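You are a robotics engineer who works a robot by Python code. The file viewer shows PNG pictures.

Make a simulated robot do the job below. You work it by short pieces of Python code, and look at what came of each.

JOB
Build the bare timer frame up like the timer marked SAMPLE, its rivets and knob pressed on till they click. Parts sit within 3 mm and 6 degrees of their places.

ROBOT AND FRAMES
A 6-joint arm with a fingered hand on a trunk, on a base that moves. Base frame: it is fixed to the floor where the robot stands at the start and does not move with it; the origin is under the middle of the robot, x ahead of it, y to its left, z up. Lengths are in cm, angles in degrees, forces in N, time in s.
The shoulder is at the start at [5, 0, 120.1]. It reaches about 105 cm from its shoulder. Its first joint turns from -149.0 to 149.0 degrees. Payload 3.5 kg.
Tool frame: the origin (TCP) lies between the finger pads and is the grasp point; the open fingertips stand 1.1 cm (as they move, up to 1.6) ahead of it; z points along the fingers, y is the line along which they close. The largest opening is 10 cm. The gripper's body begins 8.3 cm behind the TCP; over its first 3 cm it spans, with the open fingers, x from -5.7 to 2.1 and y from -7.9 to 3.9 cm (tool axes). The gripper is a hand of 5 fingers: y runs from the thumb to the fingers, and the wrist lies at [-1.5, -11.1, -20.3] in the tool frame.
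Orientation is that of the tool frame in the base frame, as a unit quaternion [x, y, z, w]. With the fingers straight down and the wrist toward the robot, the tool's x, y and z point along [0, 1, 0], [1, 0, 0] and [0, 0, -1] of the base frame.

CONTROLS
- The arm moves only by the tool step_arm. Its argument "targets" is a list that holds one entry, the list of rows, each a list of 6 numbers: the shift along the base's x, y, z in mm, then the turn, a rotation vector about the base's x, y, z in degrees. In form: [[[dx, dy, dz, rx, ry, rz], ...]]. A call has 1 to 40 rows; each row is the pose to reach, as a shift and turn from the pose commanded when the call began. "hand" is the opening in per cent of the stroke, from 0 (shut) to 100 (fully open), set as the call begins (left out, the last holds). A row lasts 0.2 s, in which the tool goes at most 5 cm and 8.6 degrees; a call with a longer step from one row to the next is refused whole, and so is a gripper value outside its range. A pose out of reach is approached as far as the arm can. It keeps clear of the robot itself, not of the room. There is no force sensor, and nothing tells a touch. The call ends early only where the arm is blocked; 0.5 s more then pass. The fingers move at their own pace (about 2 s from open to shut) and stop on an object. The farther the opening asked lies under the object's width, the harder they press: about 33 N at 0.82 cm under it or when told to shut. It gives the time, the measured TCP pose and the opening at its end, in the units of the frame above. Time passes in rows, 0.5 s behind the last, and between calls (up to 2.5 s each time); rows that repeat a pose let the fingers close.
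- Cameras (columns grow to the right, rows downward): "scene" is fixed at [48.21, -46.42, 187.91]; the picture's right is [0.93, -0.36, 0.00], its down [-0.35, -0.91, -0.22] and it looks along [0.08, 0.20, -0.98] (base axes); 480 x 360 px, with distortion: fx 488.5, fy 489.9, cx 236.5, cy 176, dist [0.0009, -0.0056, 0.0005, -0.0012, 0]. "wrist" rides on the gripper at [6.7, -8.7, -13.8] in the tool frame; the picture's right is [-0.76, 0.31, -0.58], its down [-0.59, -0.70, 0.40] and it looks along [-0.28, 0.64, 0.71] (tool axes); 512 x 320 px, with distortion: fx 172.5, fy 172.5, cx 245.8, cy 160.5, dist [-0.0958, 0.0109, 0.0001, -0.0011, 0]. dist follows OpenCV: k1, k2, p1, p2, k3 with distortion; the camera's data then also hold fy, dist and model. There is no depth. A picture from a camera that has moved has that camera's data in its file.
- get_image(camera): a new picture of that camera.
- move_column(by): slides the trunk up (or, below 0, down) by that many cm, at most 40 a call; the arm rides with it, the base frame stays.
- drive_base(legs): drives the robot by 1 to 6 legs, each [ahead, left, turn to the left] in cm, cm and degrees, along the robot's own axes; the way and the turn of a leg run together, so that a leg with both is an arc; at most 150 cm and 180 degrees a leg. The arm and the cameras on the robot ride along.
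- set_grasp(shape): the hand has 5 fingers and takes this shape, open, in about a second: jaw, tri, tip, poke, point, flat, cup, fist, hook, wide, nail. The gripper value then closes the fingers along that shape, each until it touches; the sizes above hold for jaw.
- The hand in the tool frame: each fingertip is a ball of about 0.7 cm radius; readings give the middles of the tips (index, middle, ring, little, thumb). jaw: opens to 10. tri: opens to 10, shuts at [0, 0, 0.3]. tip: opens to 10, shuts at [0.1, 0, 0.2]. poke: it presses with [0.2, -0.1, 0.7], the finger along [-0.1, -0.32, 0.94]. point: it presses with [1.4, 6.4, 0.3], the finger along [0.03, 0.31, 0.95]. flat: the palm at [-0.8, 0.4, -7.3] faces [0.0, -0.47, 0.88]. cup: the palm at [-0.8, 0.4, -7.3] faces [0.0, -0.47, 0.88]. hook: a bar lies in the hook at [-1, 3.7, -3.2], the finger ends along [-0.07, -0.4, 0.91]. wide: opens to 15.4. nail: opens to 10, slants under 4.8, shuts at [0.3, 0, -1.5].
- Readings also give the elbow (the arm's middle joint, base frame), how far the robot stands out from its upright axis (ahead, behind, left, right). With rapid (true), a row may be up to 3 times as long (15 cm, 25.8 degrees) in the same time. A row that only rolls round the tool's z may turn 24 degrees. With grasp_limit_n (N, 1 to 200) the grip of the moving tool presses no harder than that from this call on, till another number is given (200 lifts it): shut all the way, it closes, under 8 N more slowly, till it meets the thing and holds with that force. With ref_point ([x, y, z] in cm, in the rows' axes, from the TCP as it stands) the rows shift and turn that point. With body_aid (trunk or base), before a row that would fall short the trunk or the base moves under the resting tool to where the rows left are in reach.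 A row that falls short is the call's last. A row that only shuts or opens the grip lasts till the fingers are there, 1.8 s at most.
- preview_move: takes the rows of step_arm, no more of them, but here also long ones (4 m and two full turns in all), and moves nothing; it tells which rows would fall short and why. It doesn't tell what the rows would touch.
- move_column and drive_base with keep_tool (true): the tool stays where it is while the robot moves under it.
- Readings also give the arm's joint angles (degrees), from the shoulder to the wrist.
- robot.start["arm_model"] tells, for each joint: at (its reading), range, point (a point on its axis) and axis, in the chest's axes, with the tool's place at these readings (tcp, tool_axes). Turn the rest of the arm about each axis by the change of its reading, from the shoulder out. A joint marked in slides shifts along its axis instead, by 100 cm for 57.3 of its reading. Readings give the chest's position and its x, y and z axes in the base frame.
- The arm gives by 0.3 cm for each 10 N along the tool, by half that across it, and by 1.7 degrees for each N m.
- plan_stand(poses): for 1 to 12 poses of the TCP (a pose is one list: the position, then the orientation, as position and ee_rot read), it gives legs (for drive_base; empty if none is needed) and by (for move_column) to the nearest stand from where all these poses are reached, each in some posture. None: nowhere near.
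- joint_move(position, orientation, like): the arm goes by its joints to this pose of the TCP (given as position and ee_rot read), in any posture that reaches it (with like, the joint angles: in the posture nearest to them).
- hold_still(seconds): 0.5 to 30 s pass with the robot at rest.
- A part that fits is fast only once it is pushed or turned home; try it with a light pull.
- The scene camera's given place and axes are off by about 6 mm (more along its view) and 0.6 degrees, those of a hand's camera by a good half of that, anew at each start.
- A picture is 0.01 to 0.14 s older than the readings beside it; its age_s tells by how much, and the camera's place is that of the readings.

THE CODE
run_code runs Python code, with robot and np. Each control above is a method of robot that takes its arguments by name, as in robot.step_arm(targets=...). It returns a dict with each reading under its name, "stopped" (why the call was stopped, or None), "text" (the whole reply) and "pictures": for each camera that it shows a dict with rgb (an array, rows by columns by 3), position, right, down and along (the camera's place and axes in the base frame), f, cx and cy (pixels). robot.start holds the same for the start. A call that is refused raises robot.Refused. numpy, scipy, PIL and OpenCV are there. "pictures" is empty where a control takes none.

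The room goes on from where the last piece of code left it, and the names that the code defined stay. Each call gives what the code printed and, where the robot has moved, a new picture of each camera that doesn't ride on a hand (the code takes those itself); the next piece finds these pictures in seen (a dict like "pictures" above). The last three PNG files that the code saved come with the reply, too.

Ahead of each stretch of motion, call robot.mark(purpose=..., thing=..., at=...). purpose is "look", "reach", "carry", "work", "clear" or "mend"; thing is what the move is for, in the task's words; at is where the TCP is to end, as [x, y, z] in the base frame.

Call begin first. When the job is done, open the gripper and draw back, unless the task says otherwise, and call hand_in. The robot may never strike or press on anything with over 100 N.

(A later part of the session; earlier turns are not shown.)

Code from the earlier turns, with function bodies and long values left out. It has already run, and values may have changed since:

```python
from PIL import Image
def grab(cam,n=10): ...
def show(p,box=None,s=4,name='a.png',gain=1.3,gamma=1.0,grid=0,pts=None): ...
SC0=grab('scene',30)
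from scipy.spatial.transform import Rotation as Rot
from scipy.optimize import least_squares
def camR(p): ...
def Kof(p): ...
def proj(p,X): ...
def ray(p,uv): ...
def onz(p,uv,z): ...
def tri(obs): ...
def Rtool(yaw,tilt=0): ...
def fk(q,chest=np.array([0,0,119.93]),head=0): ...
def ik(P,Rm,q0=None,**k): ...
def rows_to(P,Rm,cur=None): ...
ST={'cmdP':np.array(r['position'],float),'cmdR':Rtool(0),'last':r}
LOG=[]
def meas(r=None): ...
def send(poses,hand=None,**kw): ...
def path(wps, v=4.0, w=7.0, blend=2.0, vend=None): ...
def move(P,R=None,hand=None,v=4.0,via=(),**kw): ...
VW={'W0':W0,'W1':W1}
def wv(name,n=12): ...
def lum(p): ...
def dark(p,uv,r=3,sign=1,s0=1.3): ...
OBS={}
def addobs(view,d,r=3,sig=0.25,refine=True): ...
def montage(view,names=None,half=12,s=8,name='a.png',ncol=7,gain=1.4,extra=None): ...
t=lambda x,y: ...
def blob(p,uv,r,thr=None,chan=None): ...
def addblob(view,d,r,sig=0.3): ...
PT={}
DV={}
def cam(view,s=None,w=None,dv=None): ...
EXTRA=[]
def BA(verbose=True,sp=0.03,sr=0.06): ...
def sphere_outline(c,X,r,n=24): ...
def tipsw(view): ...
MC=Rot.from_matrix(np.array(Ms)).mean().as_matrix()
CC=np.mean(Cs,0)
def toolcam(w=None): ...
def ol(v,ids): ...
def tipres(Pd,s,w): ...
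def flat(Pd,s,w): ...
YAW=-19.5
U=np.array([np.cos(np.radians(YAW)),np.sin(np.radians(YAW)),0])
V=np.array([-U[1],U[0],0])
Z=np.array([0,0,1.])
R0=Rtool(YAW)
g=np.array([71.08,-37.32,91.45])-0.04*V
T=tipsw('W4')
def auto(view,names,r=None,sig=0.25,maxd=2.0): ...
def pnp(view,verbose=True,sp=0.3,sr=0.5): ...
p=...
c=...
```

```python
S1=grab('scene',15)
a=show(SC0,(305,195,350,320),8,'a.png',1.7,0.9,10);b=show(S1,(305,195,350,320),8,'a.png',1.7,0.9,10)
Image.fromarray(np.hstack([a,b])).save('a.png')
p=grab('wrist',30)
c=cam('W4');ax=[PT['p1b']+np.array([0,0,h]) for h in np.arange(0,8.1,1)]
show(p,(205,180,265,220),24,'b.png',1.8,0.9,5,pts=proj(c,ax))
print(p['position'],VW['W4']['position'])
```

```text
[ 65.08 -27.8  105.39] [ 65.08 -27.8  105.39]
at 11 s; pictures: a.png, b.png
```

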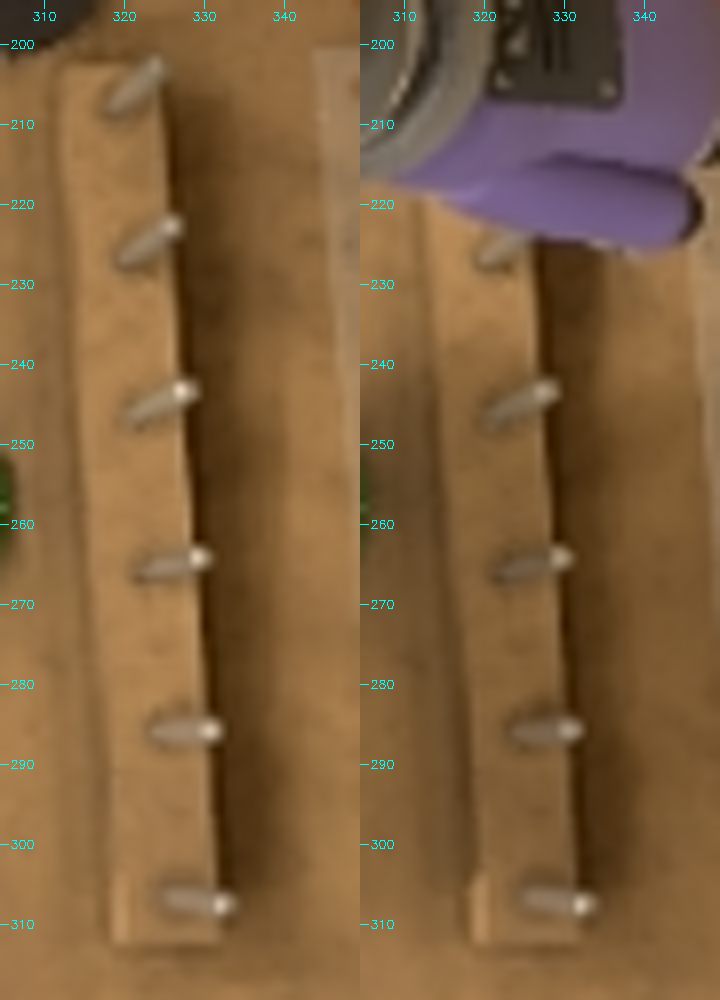

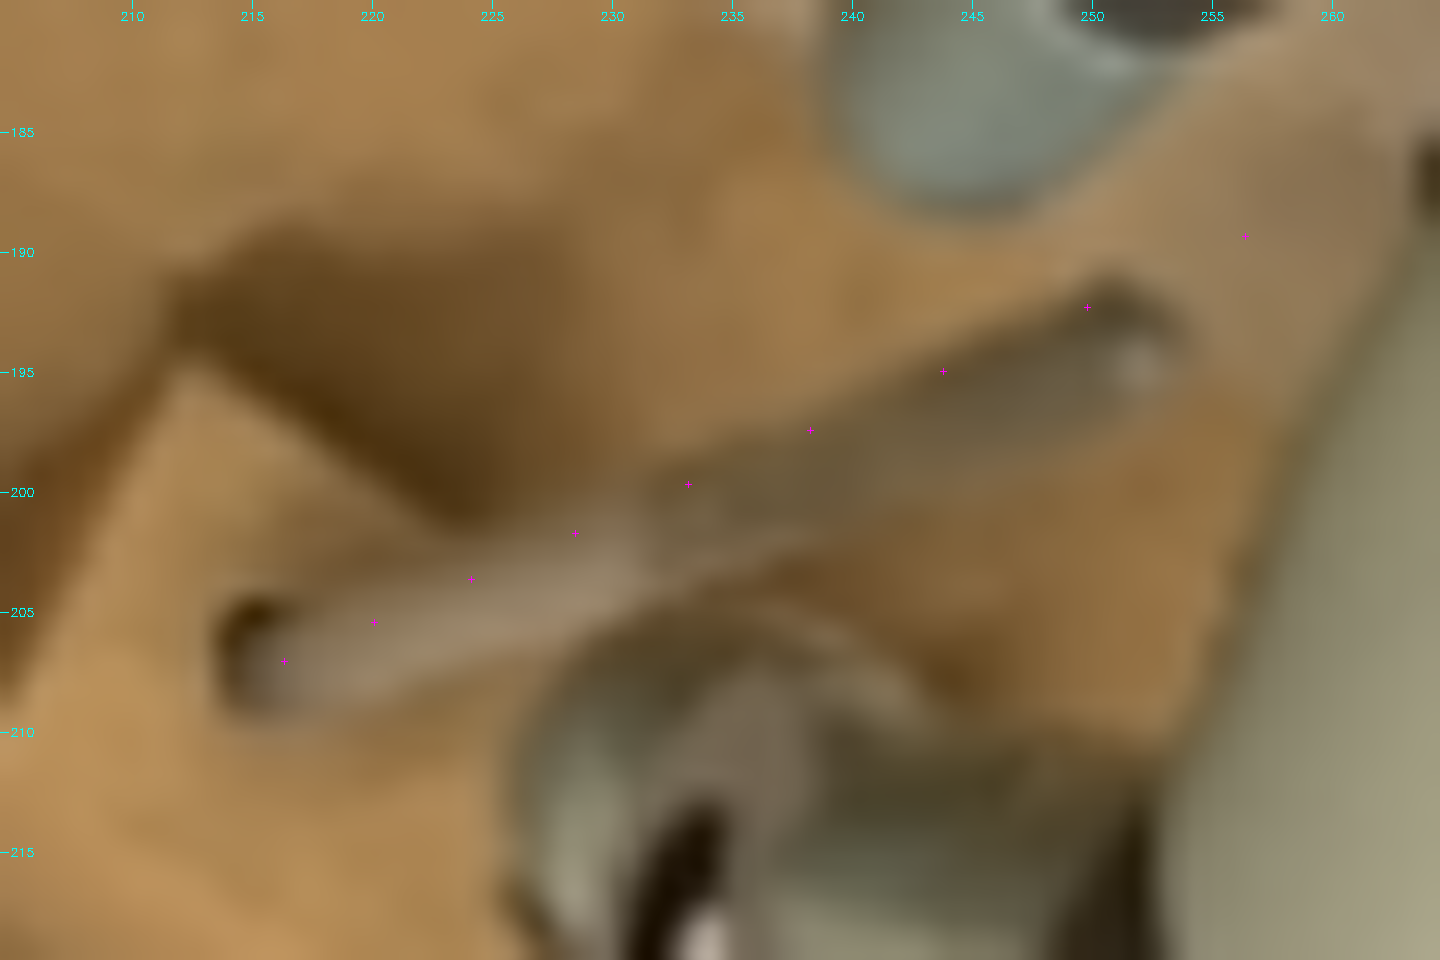

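```python
c=cam('W4')
for z in (92.1,92.25,92.4):
    T=onz(c,[(251.5,194.3)],z)[0];d=T-PT['p1b'];print(T,d@U,d@V)
B=onz(c,[(216.8,207.6)],85.74)[0];d=B-PT['p1b'];print(B,d@U,d@V)
def truepose(view):
    c=cam(view);tc=toolcam();R=camR(c)@camR(tc).T;return c['position']-R@tc['position'],R
for v in ['W2','W3','W4']:
    P,R=truepose(v);print(v,P,VW[v]['cmd'][0],np.degrees(Rot.from_matrix(R@VW[v]['cmd'][1].T).as_rotvec()))
```

```text
[ 71.23 -37.98  92.1 ] 0.34196514513319026 -0.5869105111447914
[ 71.16 -37.87  92.25] 0.24175717417430215 -0.5041299966153433
[ 71.09 -37.75  92.4 ] 0.141549203215403 -0.4213494820859065
[ 71.04 -37.37  85.74] -0.0325491424609152 -0.07855805467073382
W2 [ 52.1  -38.13 101.1 ] [ 52. -38. 101.] [ 0.07  0.12 -0.13]
W3 [ 69.88 -37.63  96.55] [ 69.8 -37.6  96.5] [-0.13  0.16 -0.18]
W4 [ 71.1  -37.21  91.41] [ 71.07 -37.36  91.45] [-0.13  0.02  0.29]
at 11 s; pictures: none, as the robot has not moved
```

```python
move(ST['cmdP']-0.55*V+0.03*U,v=2)
r=send([(ST['cmdP'],ST['cmdR'])],hand=0,grasp_limit_n=10)
print(r['fingertips'])
p=wv('W5',20)
tc=toolcam()
show(p,(205,170,265,225),20,'a.png',1.8,0.9,5,pts=np.r_[ol('W5',[0,4]),proj(tc,[(0.05,0,z) for z in range(-1,7)])])
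```

```text
t 11.9 pos [ 70.95 -37.74  91.43] err [ 0.04  0.15 -0.02] rot [0.03 0.16 0.38] w 2.53 stopped None
t 13.9 pos [ 70.95 -37.73  91.42] err [ 0.04  0.16 -0.03] rot [0.03 0.16 0.38] w 0.29 stopped None
[[0.12, 0.9, 0.22], [-0.87, -1.22, -3.47], [-2.34, -1.82, -4.63], [-3.11, -1.71, -5.55], [0.11, -0.73, 0.34]]
at 14 s; pictures: scene, a.png
```

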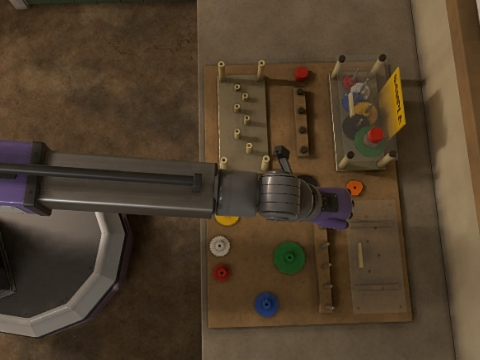

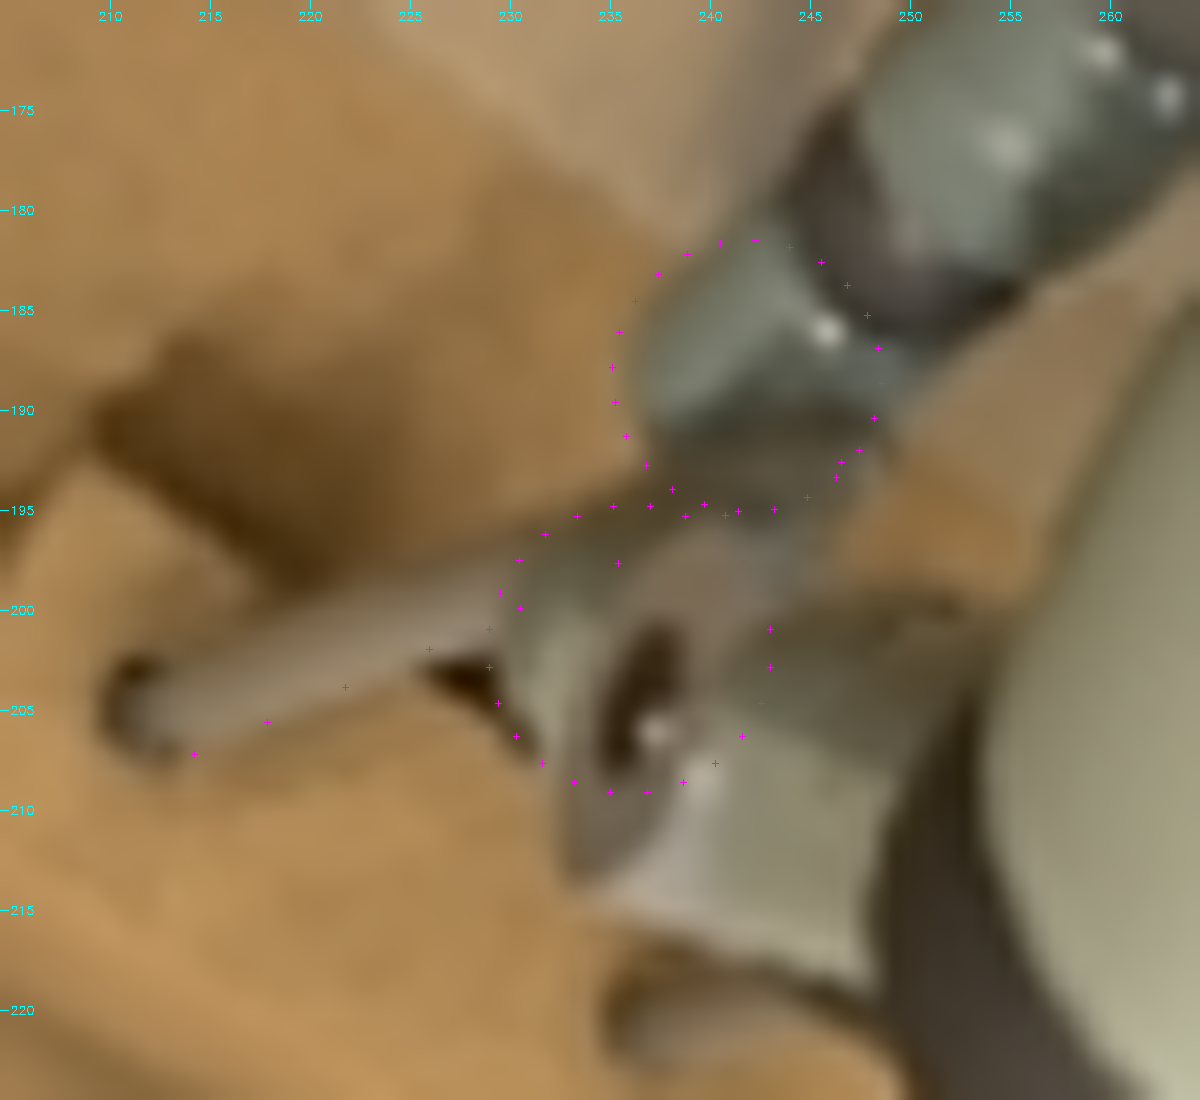

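```python
b1=onz(cam('S0'),[OBS[('S0','b1')][0]],85.55)[0];print(b1)
robot.mark(purpose='carry',thing='first axle pin',at=list(b1*[1,1,0]+[0,0,92.2]))
P=ST['cmdP']+np.array([0.06,0.42,0])
tgt=np.array([b1[0],b1[1],96.8])-0.115*V-0.085*U
rows=[(P,R0),(P,R0),(P+0.8*Z,R0),(P+2.0*Z,R0)]
sv=ST['cmdP'];ST['cmdP']=P+2.0*Z
rest=path([(P+5.5*Z,R0),(P+6.5*Z+4*V,R0),(tgt+1.0*Z-4*V,R0),(tgt,R0)],v=3.5);ST['cmdP']=sv
r=send(rows+rest);print(r['fingertips'])
p=wv('W6',20)
show(p,None,3,'a.png',1.3,0.9,0,pts=proj(cam('W6'),list(PT.values())+[b1]))
show(p,(180,170,260,230),18,'b.png',1.6,0.9,5,pts=np.r_[proj(tc,[(0.115,0.085,z) for z in range(-1,10)]),proj(cam('W6'),b1)])
S=grab('scene',15);show(S,(200,40,290,130),12,'c.png',1.6,0.9,10)
```

```text
[64.86 -5.49 85.55]
t 18.5 pos [64.73 -5.56 96.86] err [-0.01  0.01  0.06] rot [ 0.23 -0.12  0.38] w 0.01 stopped None
[[0.18, 0.77, 0.12], [-0.81, -1.5, -4.93], [-2.24, -1.85, -5.48], [-3.2, -1.69, -6.24], [0.12, -0.83, 0.35]]
at 19 s; pictures: scene, a.png, b.png, c.png
```

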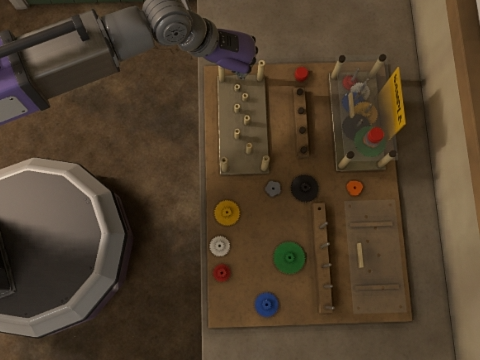

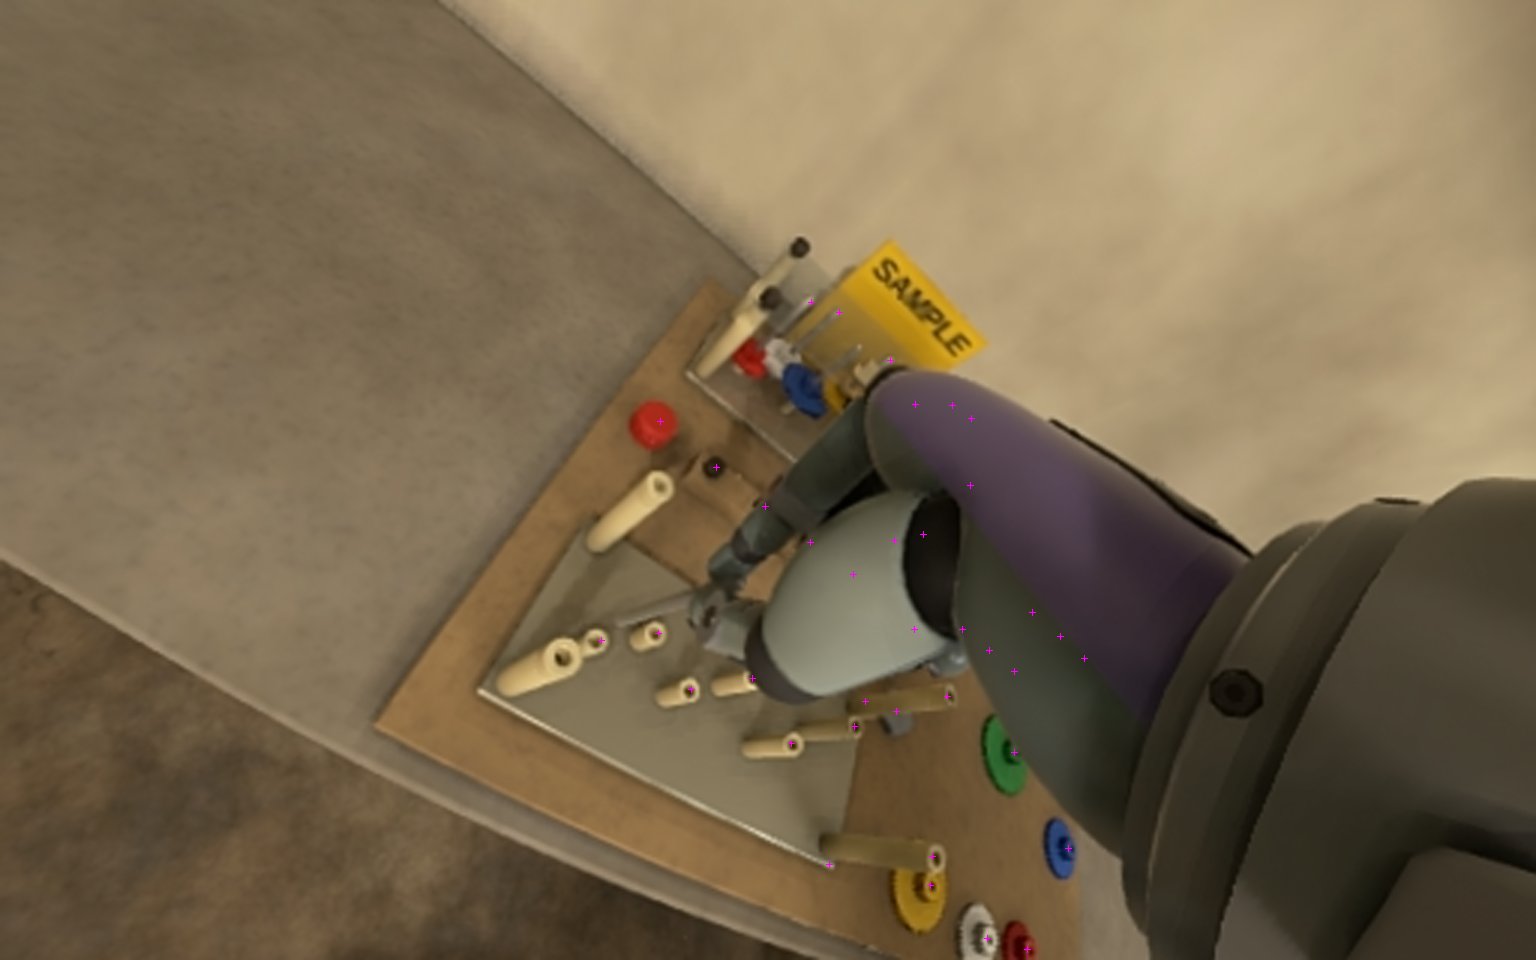

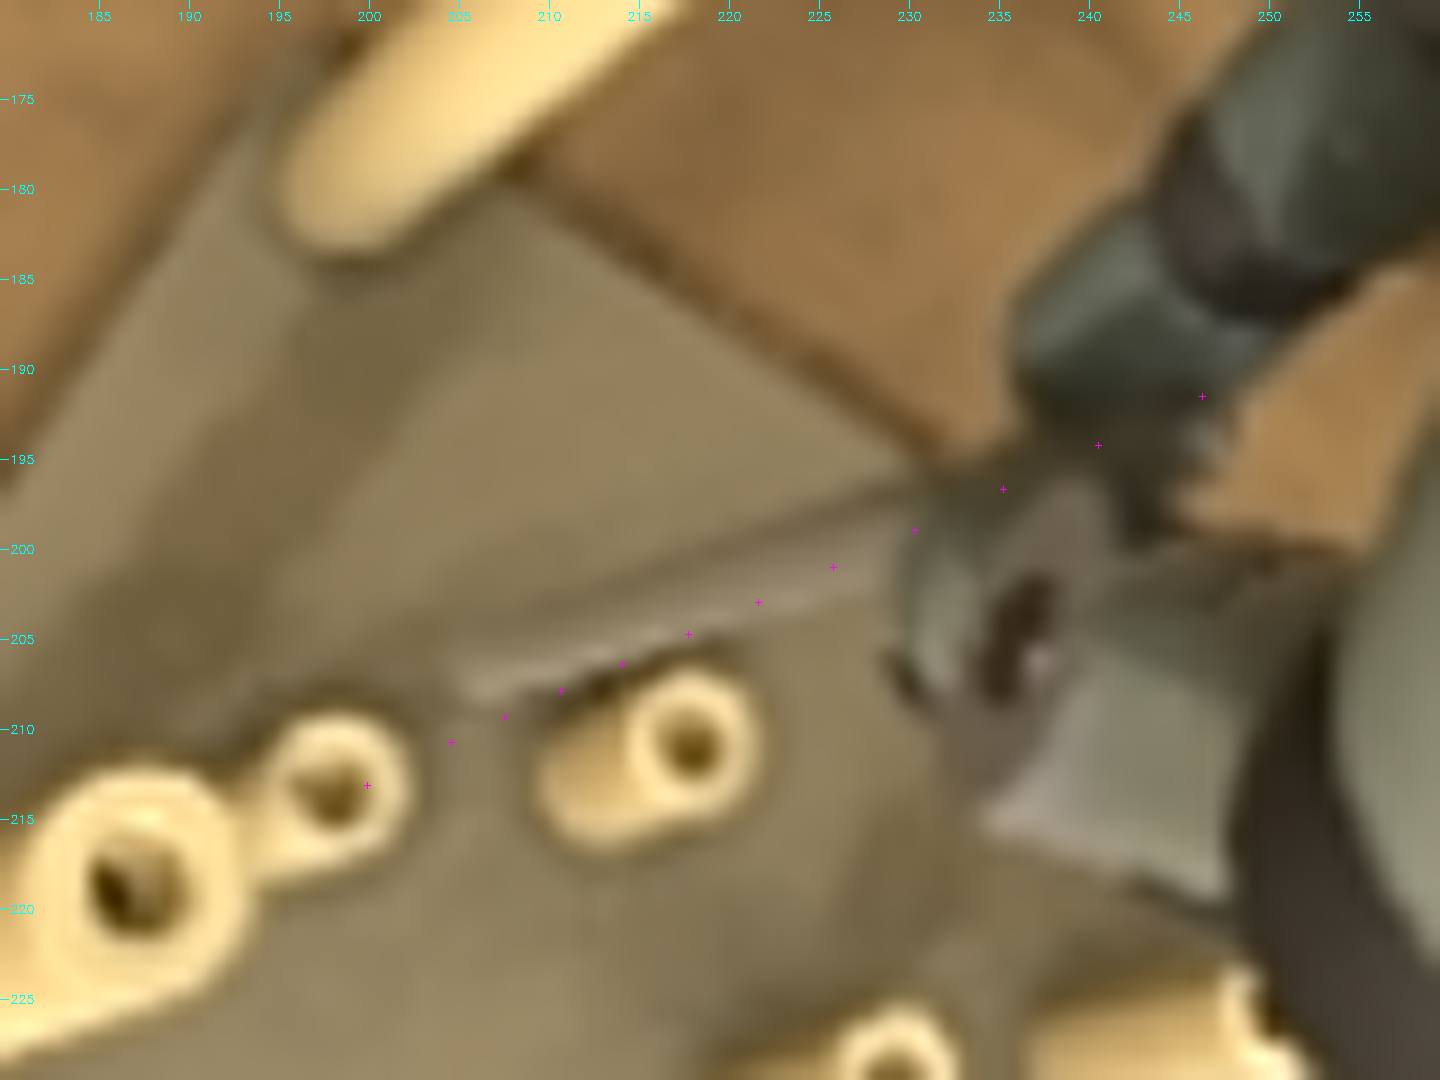

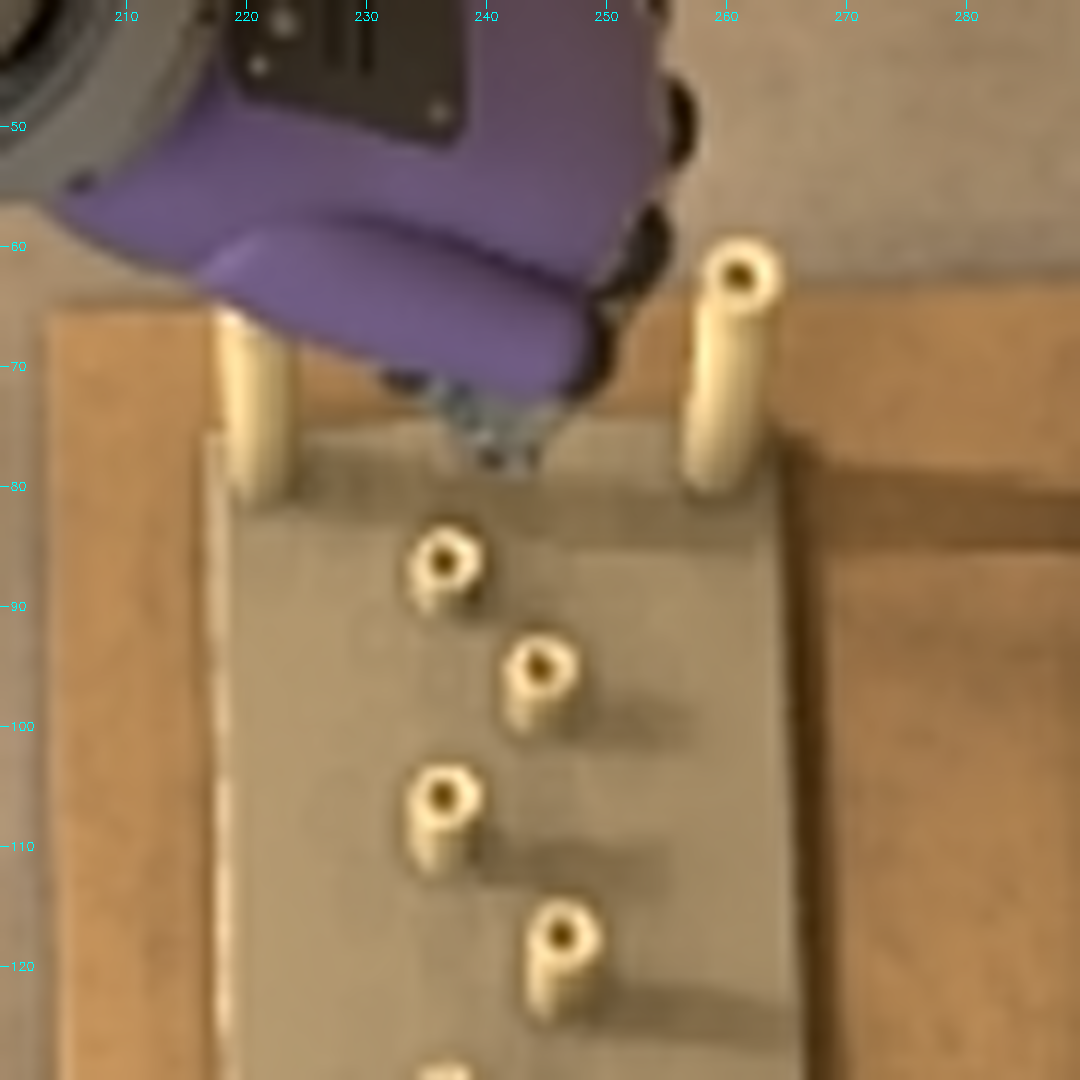

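```python
def ring(p,uv,r):
    # centre of the dark mouth within a bright ring
    return blob(p,uv,r)
p=VW['W6']
addobs('W6',dict(b1=(198.1,213.1),b2=(217.9,210.7),pFL=(187.3,218.7)),refine=False,sig=0.25)
show(p,(200,205,330,310),11,'a.png',1.4,0.9,10)
show(p,(195,70,290,175),11,'b.png',1.4,0.9,10)
im=p['rgb'];ch=(im[...,2]/(im.sum(2)+10))
def shown(A,box,s,name,lo=None,hi=None,pts=None):
    x0,y0,x1,y1=box;sub=A[y0:y1,x0:x1];lo=np.percentile(sub,2) if lo is None else lo;hi=np.percentile(sub,98) if hi is None else hi
    return show(np.repeat(((A-lo)/(hi-lo)*255)[...,None],3,2),box,s,name,1.0,1.0,5,pts)
a=shown(ch,(195,185,255,220),20,'c.png');b=shown(im.mean(2),(195,185,255,220),20,'c.png',45,110)
Image.fromarray(np.vstack([a,b])).save('c.png')
```

```text
at 19 s; pictures: a.png, b.png, c.png
```

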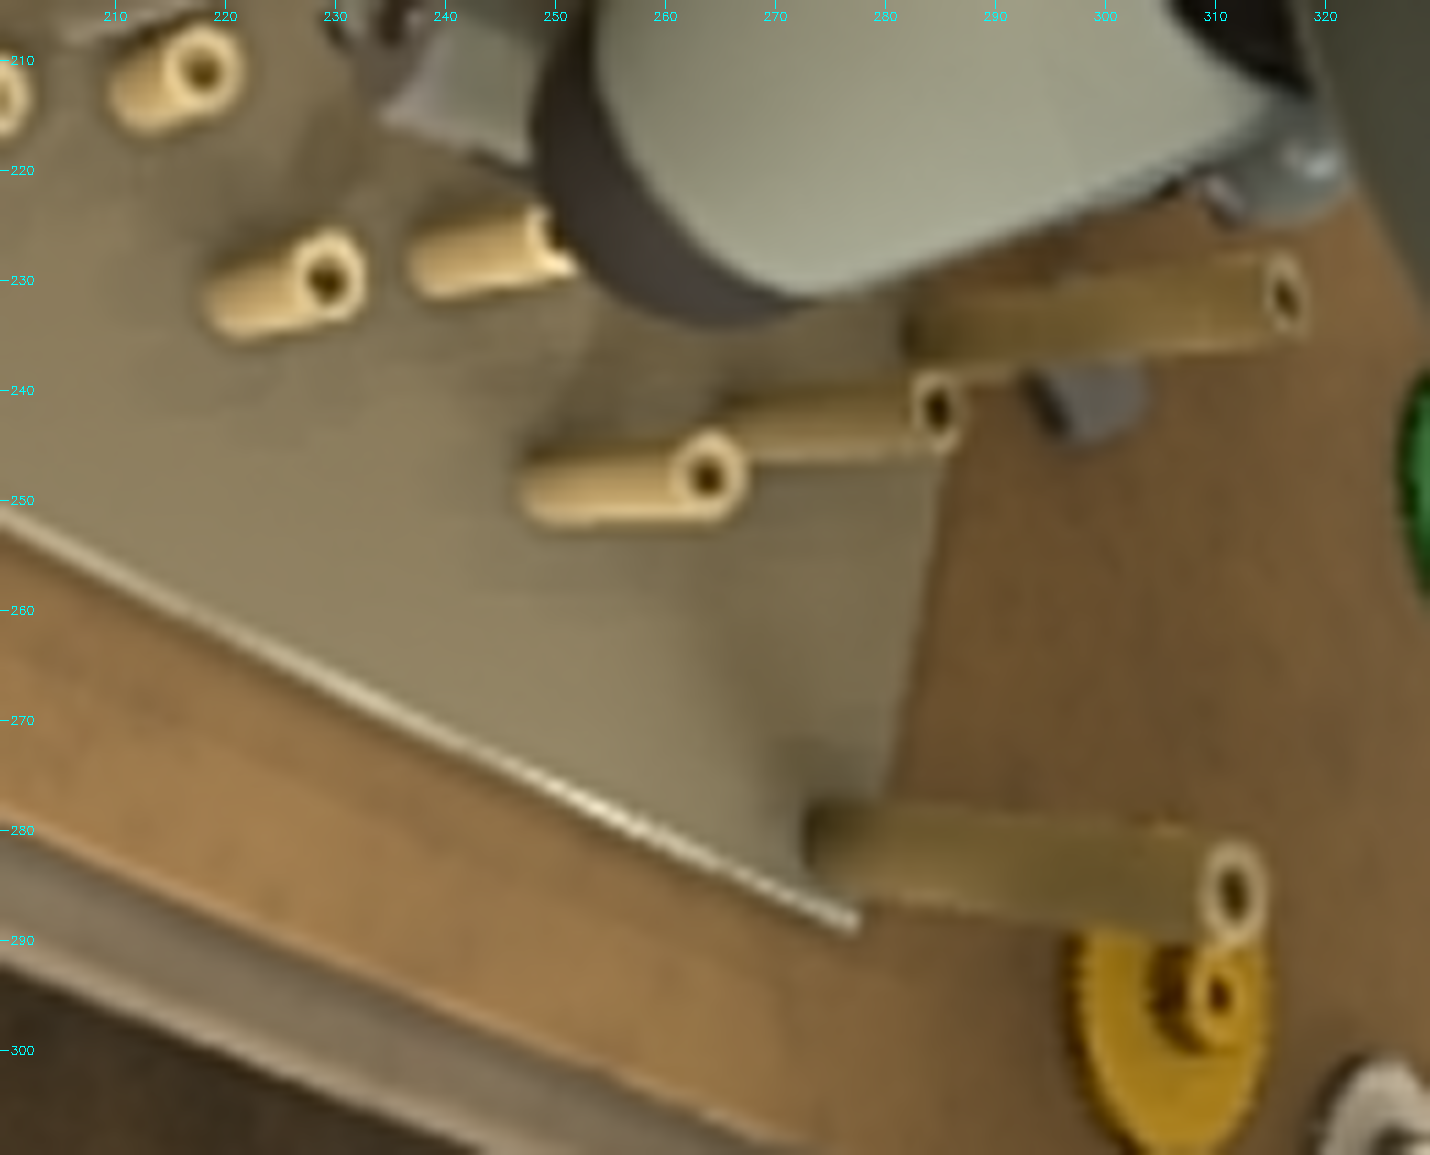

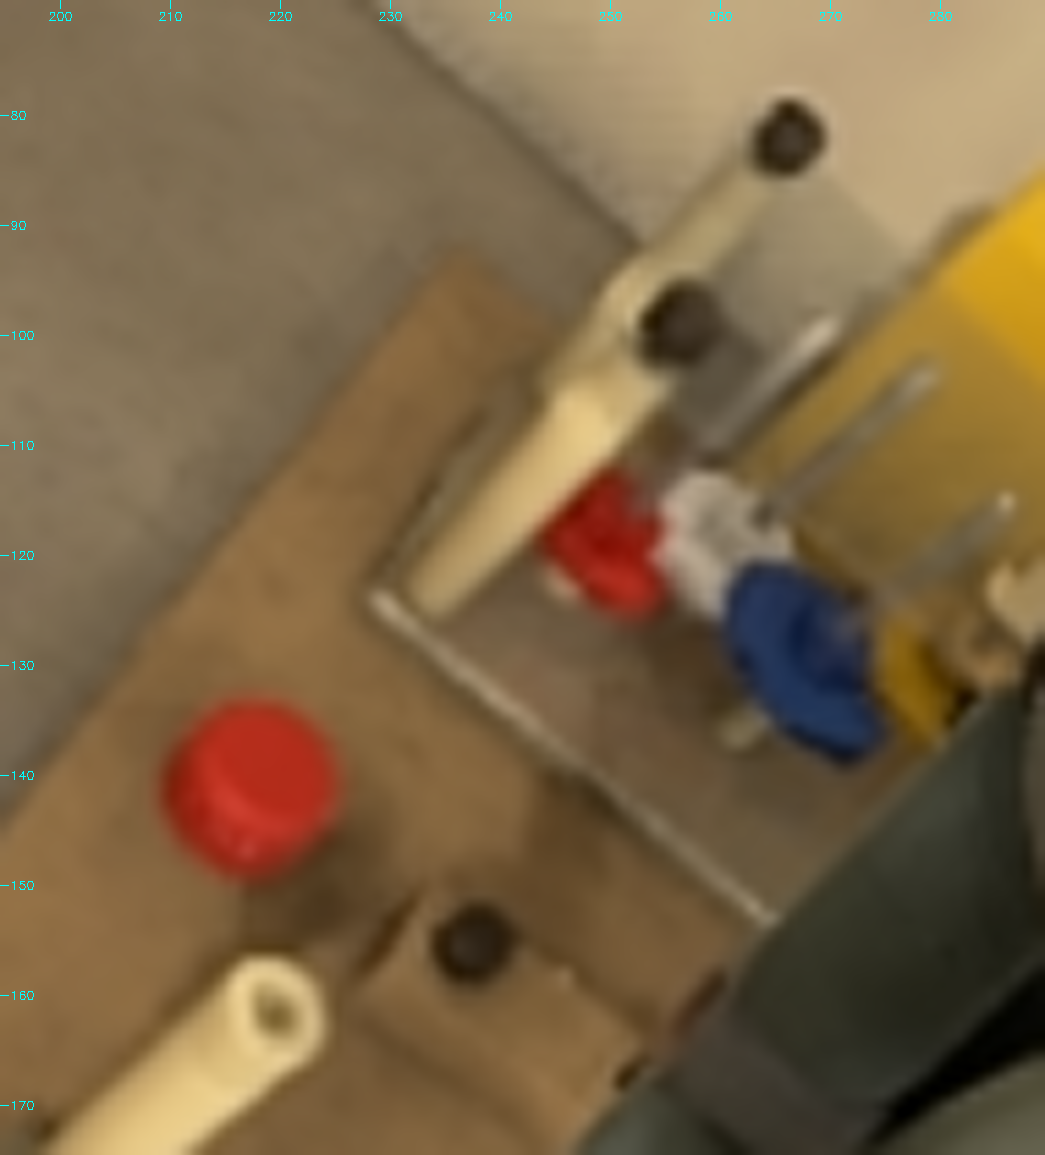

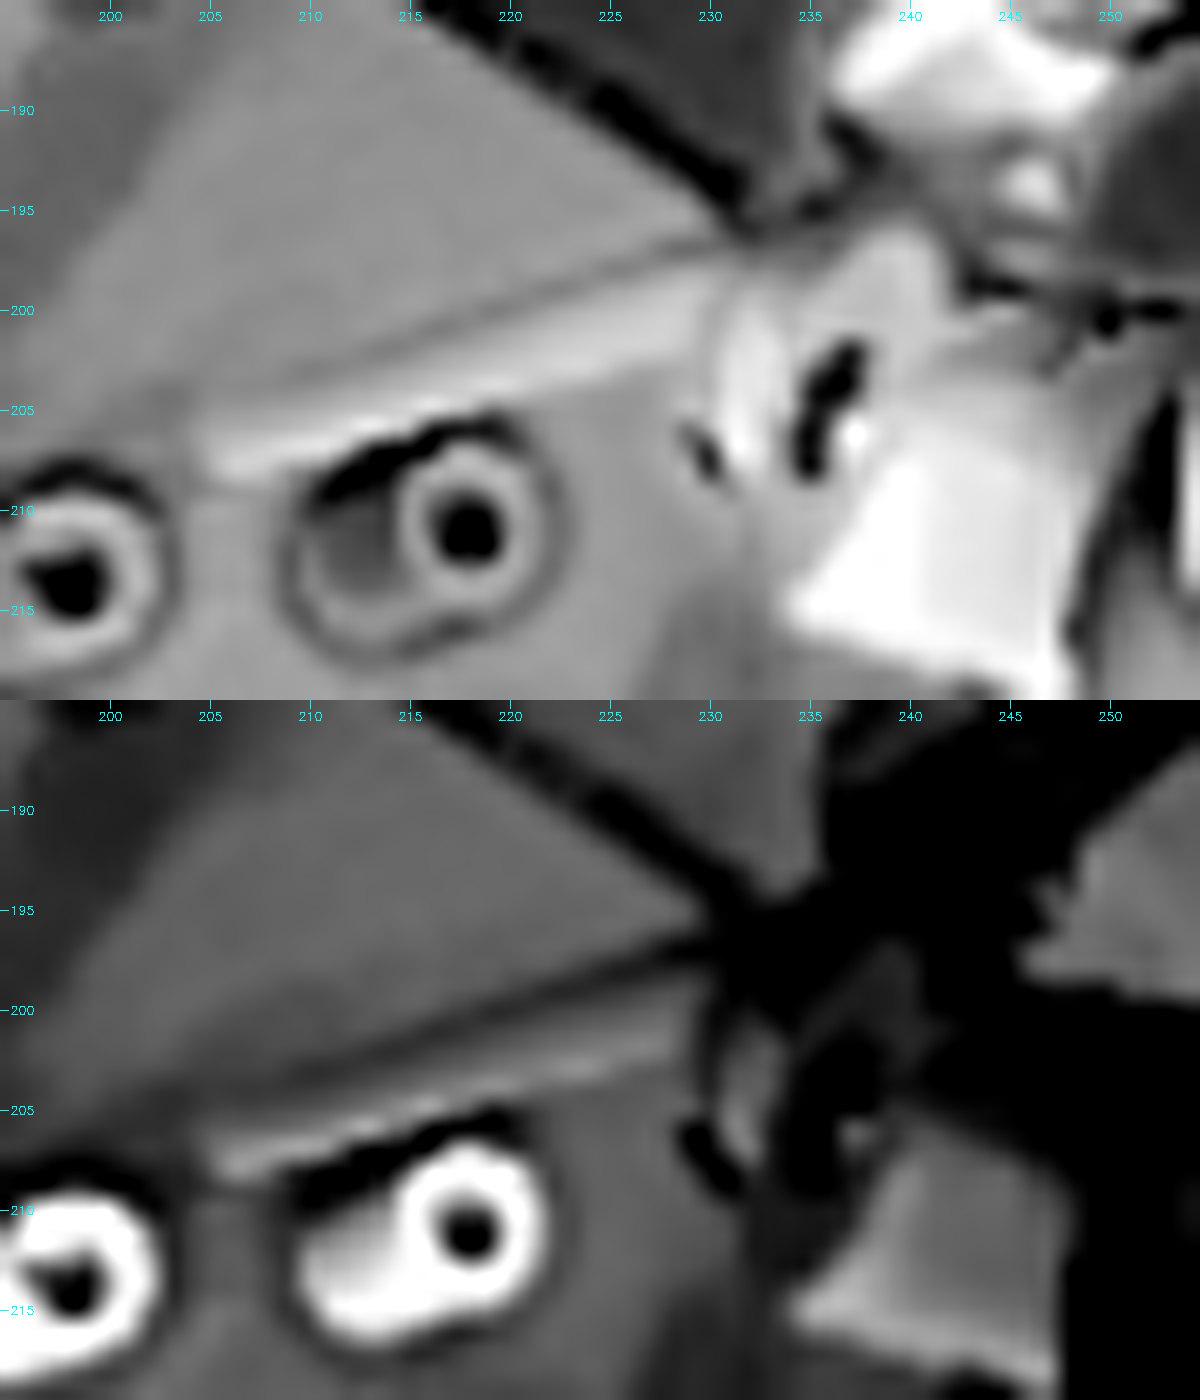

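```python
addobs('W6',dict(b3=(229.2,229.8),b5=(263.8,247.8),b6=(284.7,241.8),pNR=(316.2,231.4),pNL=(311.6,285.7),yellow=(310.2,295),pFR=(219.5,161.4),r1=(237.5,155.3),sFL=(256.3,99),sFR=(266.2,82),sp1=(269.5,99.6),sp2=(278.5,103.8)),refine=False,sig=0.3)
addobs('W6',dict(knob=(219.3,139.2),fc1=(277.5,288.3)),refine=False,sig=0.7)
OBS[('W4','fc2')]=(np.array([87.2,256.8]),0.8);OBS[('W4','knobS')]=(np.array([195.8,45.8]),0.8)
auto('W6',['white','red','blue'],sig=0.4)
def bush(Pd,s,w):
    z=np.array([Pd['b%d'%i][2] for i in range(1,7)]);A=np.c_[np.ones(6),np.arange(6)]
    return (z-A@np.linalg.lstsq(A,z,rcond=None)[0])/0.02
EXTRA[:]=[tipres,flat,bush]
BA(sp=0.09,sr=0.1)
tc=toolcam()
for L in (8.6,8.8,9.0):
  for y0 in (0.0,):
    def f(a):
        d=np.array([a[1],a[2],1]);d/=np.linalg.norm(d);g=np.array([a[0],y0,0.25]);top=g-a[3]*d;tip=top+L*d
        return (proj(tc,[top,tip])-np.array([(246.3,193.6),(205.8,206.5)])).ravel()
    a=least_squares(f,[0,0,0,1]).x;d=np.array([a[1],a[2],1]);d/=np.linalg.norm(d);print(L,a,np.degrees(a[1:3]),np.array([a[0],y0,.25])+(L-a[3])*d)
```

```text
white [328.57 312.17] [-5.97  0.21] | blue [355.66 282.3 ] [ 0.28 -0.74] | 
cost 67.2042568024783 dof 192
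scene [0.16 0.03 0.33 0.55 0.33 0.29] [0.29 0.27 0.25 0.15 0.16 0.13]
wrist [ 0.22 -0.07  0.12  0.04  0.05  0.05] [0.05 0.06 0.12 0.14 0.12 0.12]
S0 None rms 0.13 []
W0 [ 0.09 -0.1  -0.05 -0.01  0.01  0.03] rms 0.31 []
W2 [-0.03  0.05  0.07  0.03  0.05  0.04] rms 0.19 []
W3 [-0.03  0.09  0.04  0.01  0.01  0.06] rms 0.18 []
W4 [ 0.1  -0.11 -0.07 -0.03 -0.02 -0.03] rms 0.24 []
W6 [-0.04 -0.03 -0.03  0.01 -0.06 -0.11] rms 0.16 []
yellow [ 52.6  -30.78  84.7 ] [0.08 0.1  0.14]
white [ 48.67 -36.85  84.7 ] [0.09 0.11 0.14]
red [ 47.11 -42.2   84.7 ] [0.09 0.12 0.14]
green [ 61.44 -44.38  84.69] [0.09 0.12 0.14]
blue [ 53.42 -51.42  84.69] [0.1  0.13 0.14]
gray [ 63.85 -29.46  84.02] [0.08 0.09 0.16]
black [ 70.34 -31.83  84.7 ] [0.09 0.1  0.14]
orange [ 80.42 -35.66  84.13] [0.12 0.11 0.18]
pFL [62.48 -1.89 91.97] [0.1  0.1  0.13]
pFR [70.59 -4.74 91.96] [0.1  0.1  0.13]
pNL [ 55.5  -21.76  91.96] [0.08 0.09 0.13]
pNR [ 63.61 -24.56  91.96] [0.07 0.09 0.13]
b1 [64.82 -5.26 85.44] [0.1  0.1  0.15]
b2 [65.62 -8.13 86.09] [0.09 0.1  0.14]
b3 [ 62.93 -10.06  86.74] [0.09 0.1  0.14]
b4 [ 63.87 -13.53  87.39] [0.09 0.1  0.14]
b5 [ 60.72 -15.81  88.04] [0.08 0.09 0.13]
b6 [ 61.82 -19.87  88.7 ] [0.08 0.09 0.13]
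r1 [ 77.6  -11.4   85.35] [0.11 0.1  0.15]
r2 [ 76.04 -15.66  85.36] [0.11 0.1  0.15]
r3 [ 74.57 -19.91  85.35] [0.1  0.1  0.15]
r4 [ 73.06 -24.15  85.36] [0.1  0.1  0.15]
sNL [ 79.69 -30.15  92.88] [0.11 0.1  0.14]
sNR [ 87.81 -32.97  92.86] [0.13 0.11 0.14]
sFL [ 86.64 -10.33  92.85] [0.13 0.11 0.14]
sFR [ 94.76 -13.18  92.87] [0.15 0.12 0.14]
p1t [ 71.06 -37.23  92.17] [0.09 0.11 0.15]
p1b [ 71.09 -37.2   85.77] [0.1  0.11 0.19]
p2t [ 69.71 -41.    92.3 ] [0.09 0.11 0.15]
p3t [ 68.41 -44.82  92.26] [0.11 0.12 0.18]
p2b [ 69.75 -40.94  85.79] [0.11 0.12 0.19]
p3b [ 68.36 -44.74  85.81] [0.12 0.13 0.21]
tc1 [ 40.63 -51.54  83.31] [0.13 0.16 0.25]
fc1 [ 54.3  -22.36  84.01] [0.1  0.11 0.18]
fc2 [ 64.28 -25.93  84.  ] [0.09 0.1  0.26]
sc1 [ 78.12 -30.82  84.48] [0.17 0.11 0.28]
sp1 [ 88.87 -13.78  92.96] [0.14 0.11 0.14]
sp2 [ 89.66 -16.56  92.95] [0.14 0.11 0.15]
sp4 [ 88.01 -21.94  92.94] [0.19 0.12 0.18]
sp5 [ 84.76 -24.26  93.02] [0.18 0.11 0.18]
knobS [ 86.17 -28.18  93.85] [0.18 0.11 0.18]
knob [79.86 -7.13 84.93] [0.16 0.13 0.22]
8.6 [0.06 0.07 0.02 1.13] [4.23 1.42] [0.61 0.19 7.7 ]
8.8 [0.06 0.07 0.03 1.15] [3.74 1.94] [0.56 0.26 7.88]
9.0 [0.06 0.06 0.04 1.16] [3.28 2.44] [0.51 0.33 8.07]
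at 19 s; pictures: none, as the robot has not moved
```

```python
def report(view):
    P,R=truepose(view);c=VW[view]['cmd'];print(view,'true',P,'true-cmd',P-c[0],'rot',np.degrees(Rot.from_matrix(R@c[1].T).as_rotvec()),'read-cmd',VW[view]['tcp'][0]-c[0]);return P,R
for v in ['W4','W6']: report(v)
def pinfit(top,tip,L=8.8,y0=0.0):
    def f(a):
        d=np.array([a[1],a[2],1]);d/=np.linalg.norm(d);g=np.array([a[0],y0,0.25]);T=g-a[3]*d
        return (proj(tc,[T,T+L*d])-np.array([top,tip])).ravel()
    a=least_squares(f,[0,0,0,1]).x;d=np.array([a[1],a[2],1]);d/=np.linalg.norm(d);e=np.array([a[0],y0,.25])+(L-a[3])*d
    print('pin x0,slide',a[0].round(2),a[3].round(2),'tilt',np.degrees(a[1:3]),'tip',e);return e,d
def upright(d,Rb):
    # smallest turn of Rb that brings tool vector d to straight down
    w=Rb@d;ax=np.cross(w,-Z);s=np.linalg.norm(ax)
    return Rb if s<1e-9 else Rot.from_rotvec(ax/s*np.arcsin(s)).as_matrix()@Rb
e,d=pinfit((246.3,193.6),(205.8,206.5),8.75)
Rp=upright(d,R0)
move(PT['b1']+0.55*Z-Rp@e,Rp,v=1.5)
p=wv('W7',20)
c=cam('W7')
show(p,(180,175,260,230),18,'b.png',1.6,0.9,5,pts=np.r_[proj(tc,[e]),proj(c,[PT['b1'],PT['b2'],PT['pFL']])])
S=grab('scene',15);show(S,(215,55,270,110),18,'c.png',1.6,0.9,5)
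```

```text
W4 true [ 71.08 -37.11  91.45] true-cmd [0.02 0.25 0.  ] rot [-0.06  0.15  0.36] read-cmd [ 0.05  0.23 -0.04]
W6 true [64.61 -5.39 96.86] true-cmd [-0.13  0.18  0.06] rot [0.15 0.   0.28] read-cmd [-0.01  0.01  0.06]
pin x0,slide 0.06 1.14 tilt [3.86 1.82] tip [0.57 0.24 7.84]
t 19.7 pos [64.7  -5.3  93.87] err [-0.11  0.    0.02] rot [ 0.23 -0.2   0.28] w 0.01 stopped None
at 20 s; pictures: scene, b.png, c.png
```

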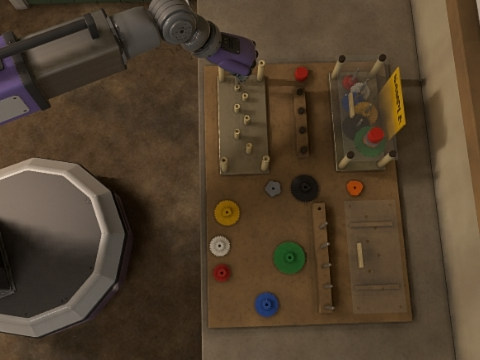

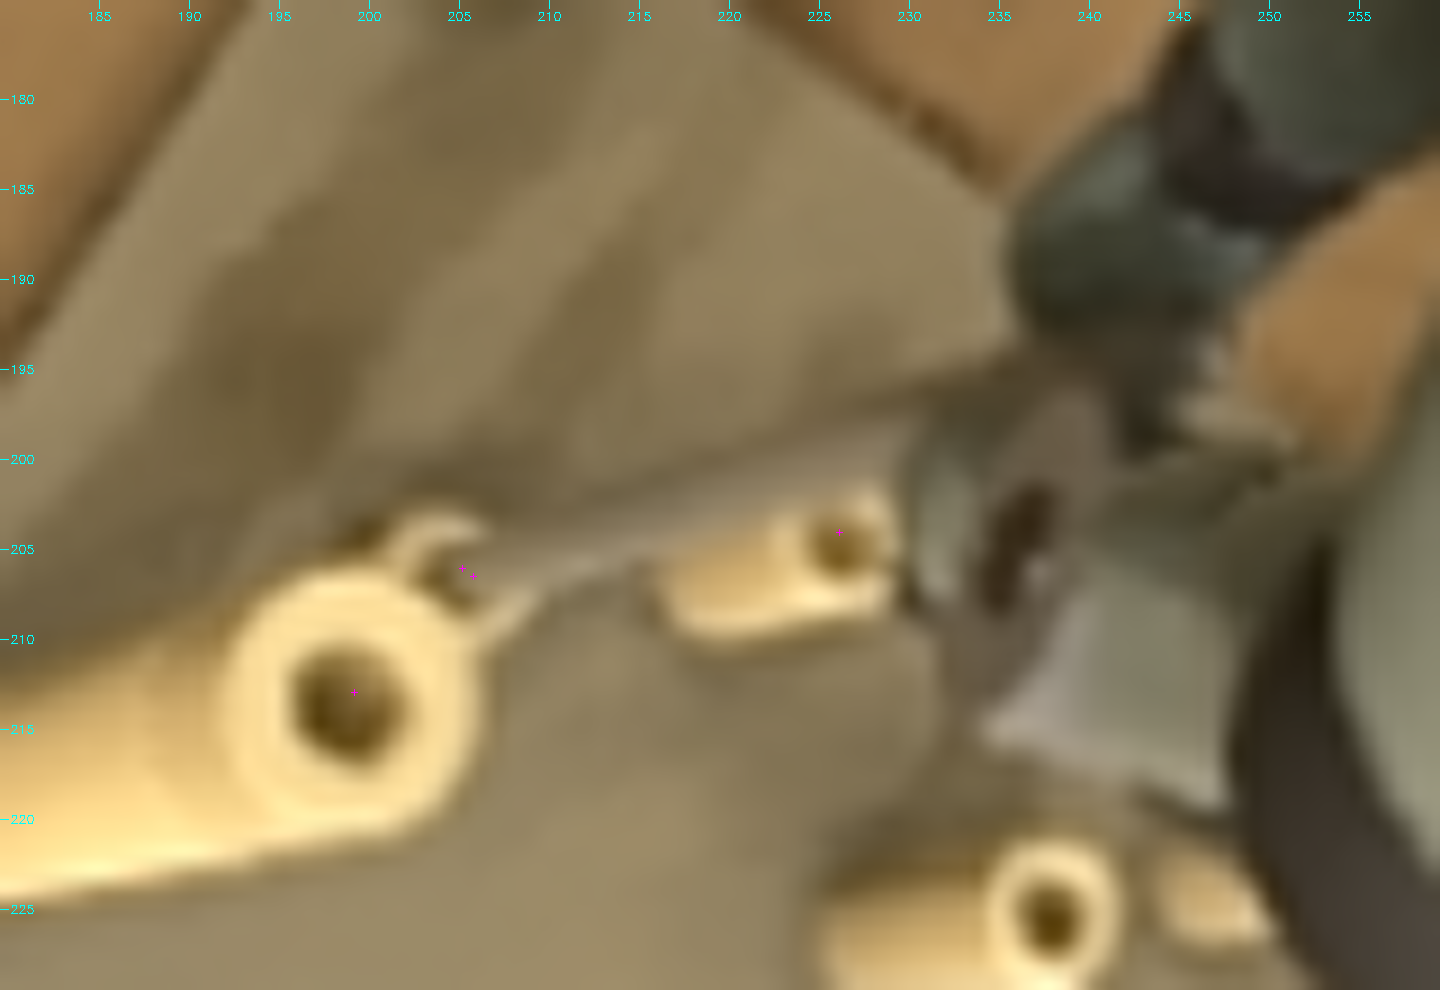

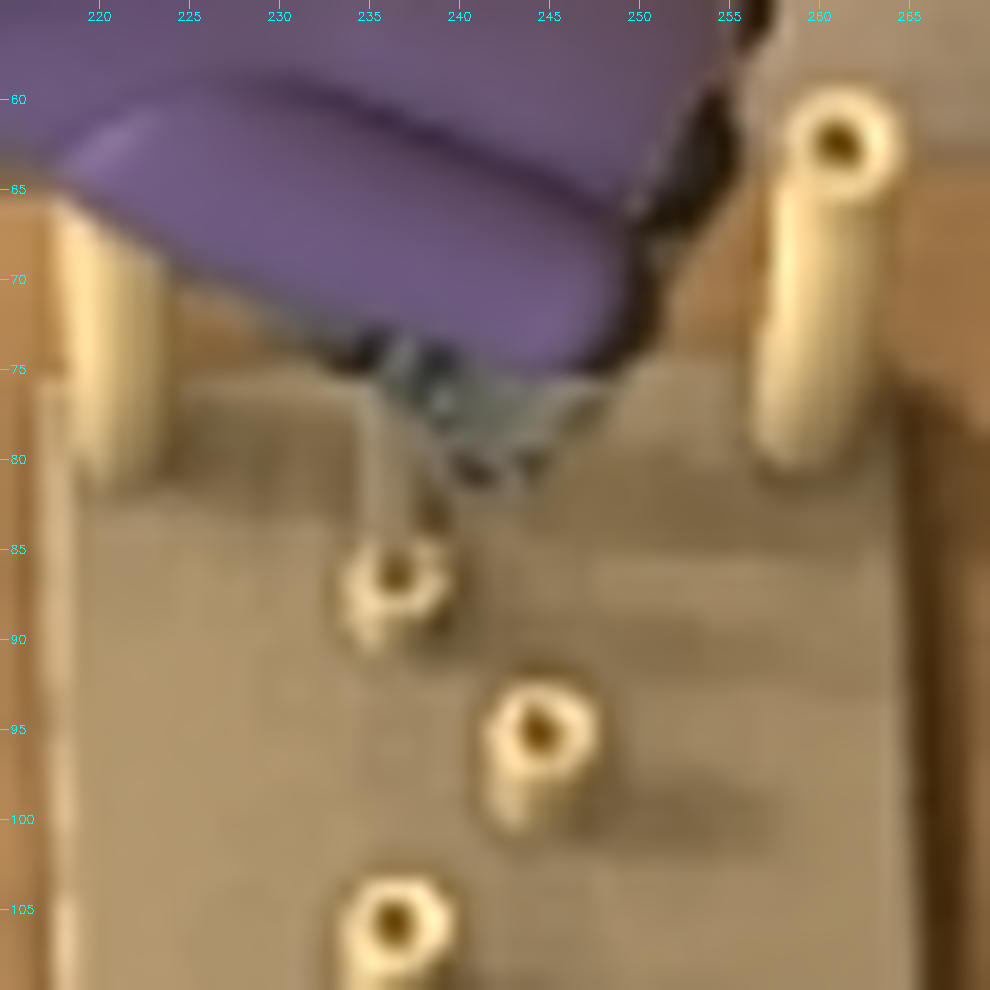

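```python
addobs('W7',dict(pFL=(199,213.6),b2=(226.1,204.5),b3=(237.8,225.4)),refine=False,sig=0.25)
auto('W7',['b5','pFR','yellow','pNL','b6'],sig=0.35)
pnp('W7',sp=0.1,sr=0.1);P,R=report('W7');print(P+R@e-PT['b1'])
P=ST['cmdP']+0.09*U
r=send([(P-h*Z,Rp) for h in (0.2,0.5,0.8,1.2,1.6,1.9)]);print(r['fingertips'])
p=wv('W8',20)
show(p,(180,175,260,230),18,'b.png',1.6,0.9,5,pts=np.r_[proj(tc,[e]),proj(cam('W8'),[PT['b1'],PT['b2'],PT['pFL']])])
S=grab('scene',15);show(S,(215,55,270,110),18,'c.png',1.6,0.9,5)
```

```text
b5 [273.05 244.99] [0.07 0.12] | pFR [233.11 150.64] [-0.01  0.66] | yellow [313.28 293.2 ] [ 0.23 -0.36] | pNL [321.45 285.78] [0.39 0.09] | b6 [293.5  239.35] [ 0.14 -0.36] | 
W7 dv [ 0.05  0.    0.02  0.05 -0.01 -0.12] sd [0.02 0.03 0.05 0.09 0.09 0.08] rms 0.19
{'pFL': (0.1, -0.0), 'b2': (-0.0, -0.1), 'b3': (0.1, -0.1), 'b5': (-0.0, 0.1), 'pFR': (-0.1, -0.3), 'yellow': (-0.1, 0.3), 'pNL': (-0.3, -0.0), 'b6': (-0.1, 0.5)}
W7 true [64.65 -5.15 93.9 ] true-cmd [-0.16  0.15  0.06] rot [ 0.19 -0.23  0.29] read-cmd [-0.11  0.    0.02]
[-0.13  0.18  0.61]
t 21.2 pos [64.88 -5.22 92.14] err [-0.01  0.11  0.19] rot [ 0.39 -0.23  0.28] w 0.01 stopped None
[[0.18, 0.77, 0.12], [-0.81, -1.5, -4.93], [-2.24, -1.85, -5.48], [-3.2, -1.69, -6.24], [0.12, -0.83, 0.35]]
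at 21 s; pictures: scene, b.png, c.png
```

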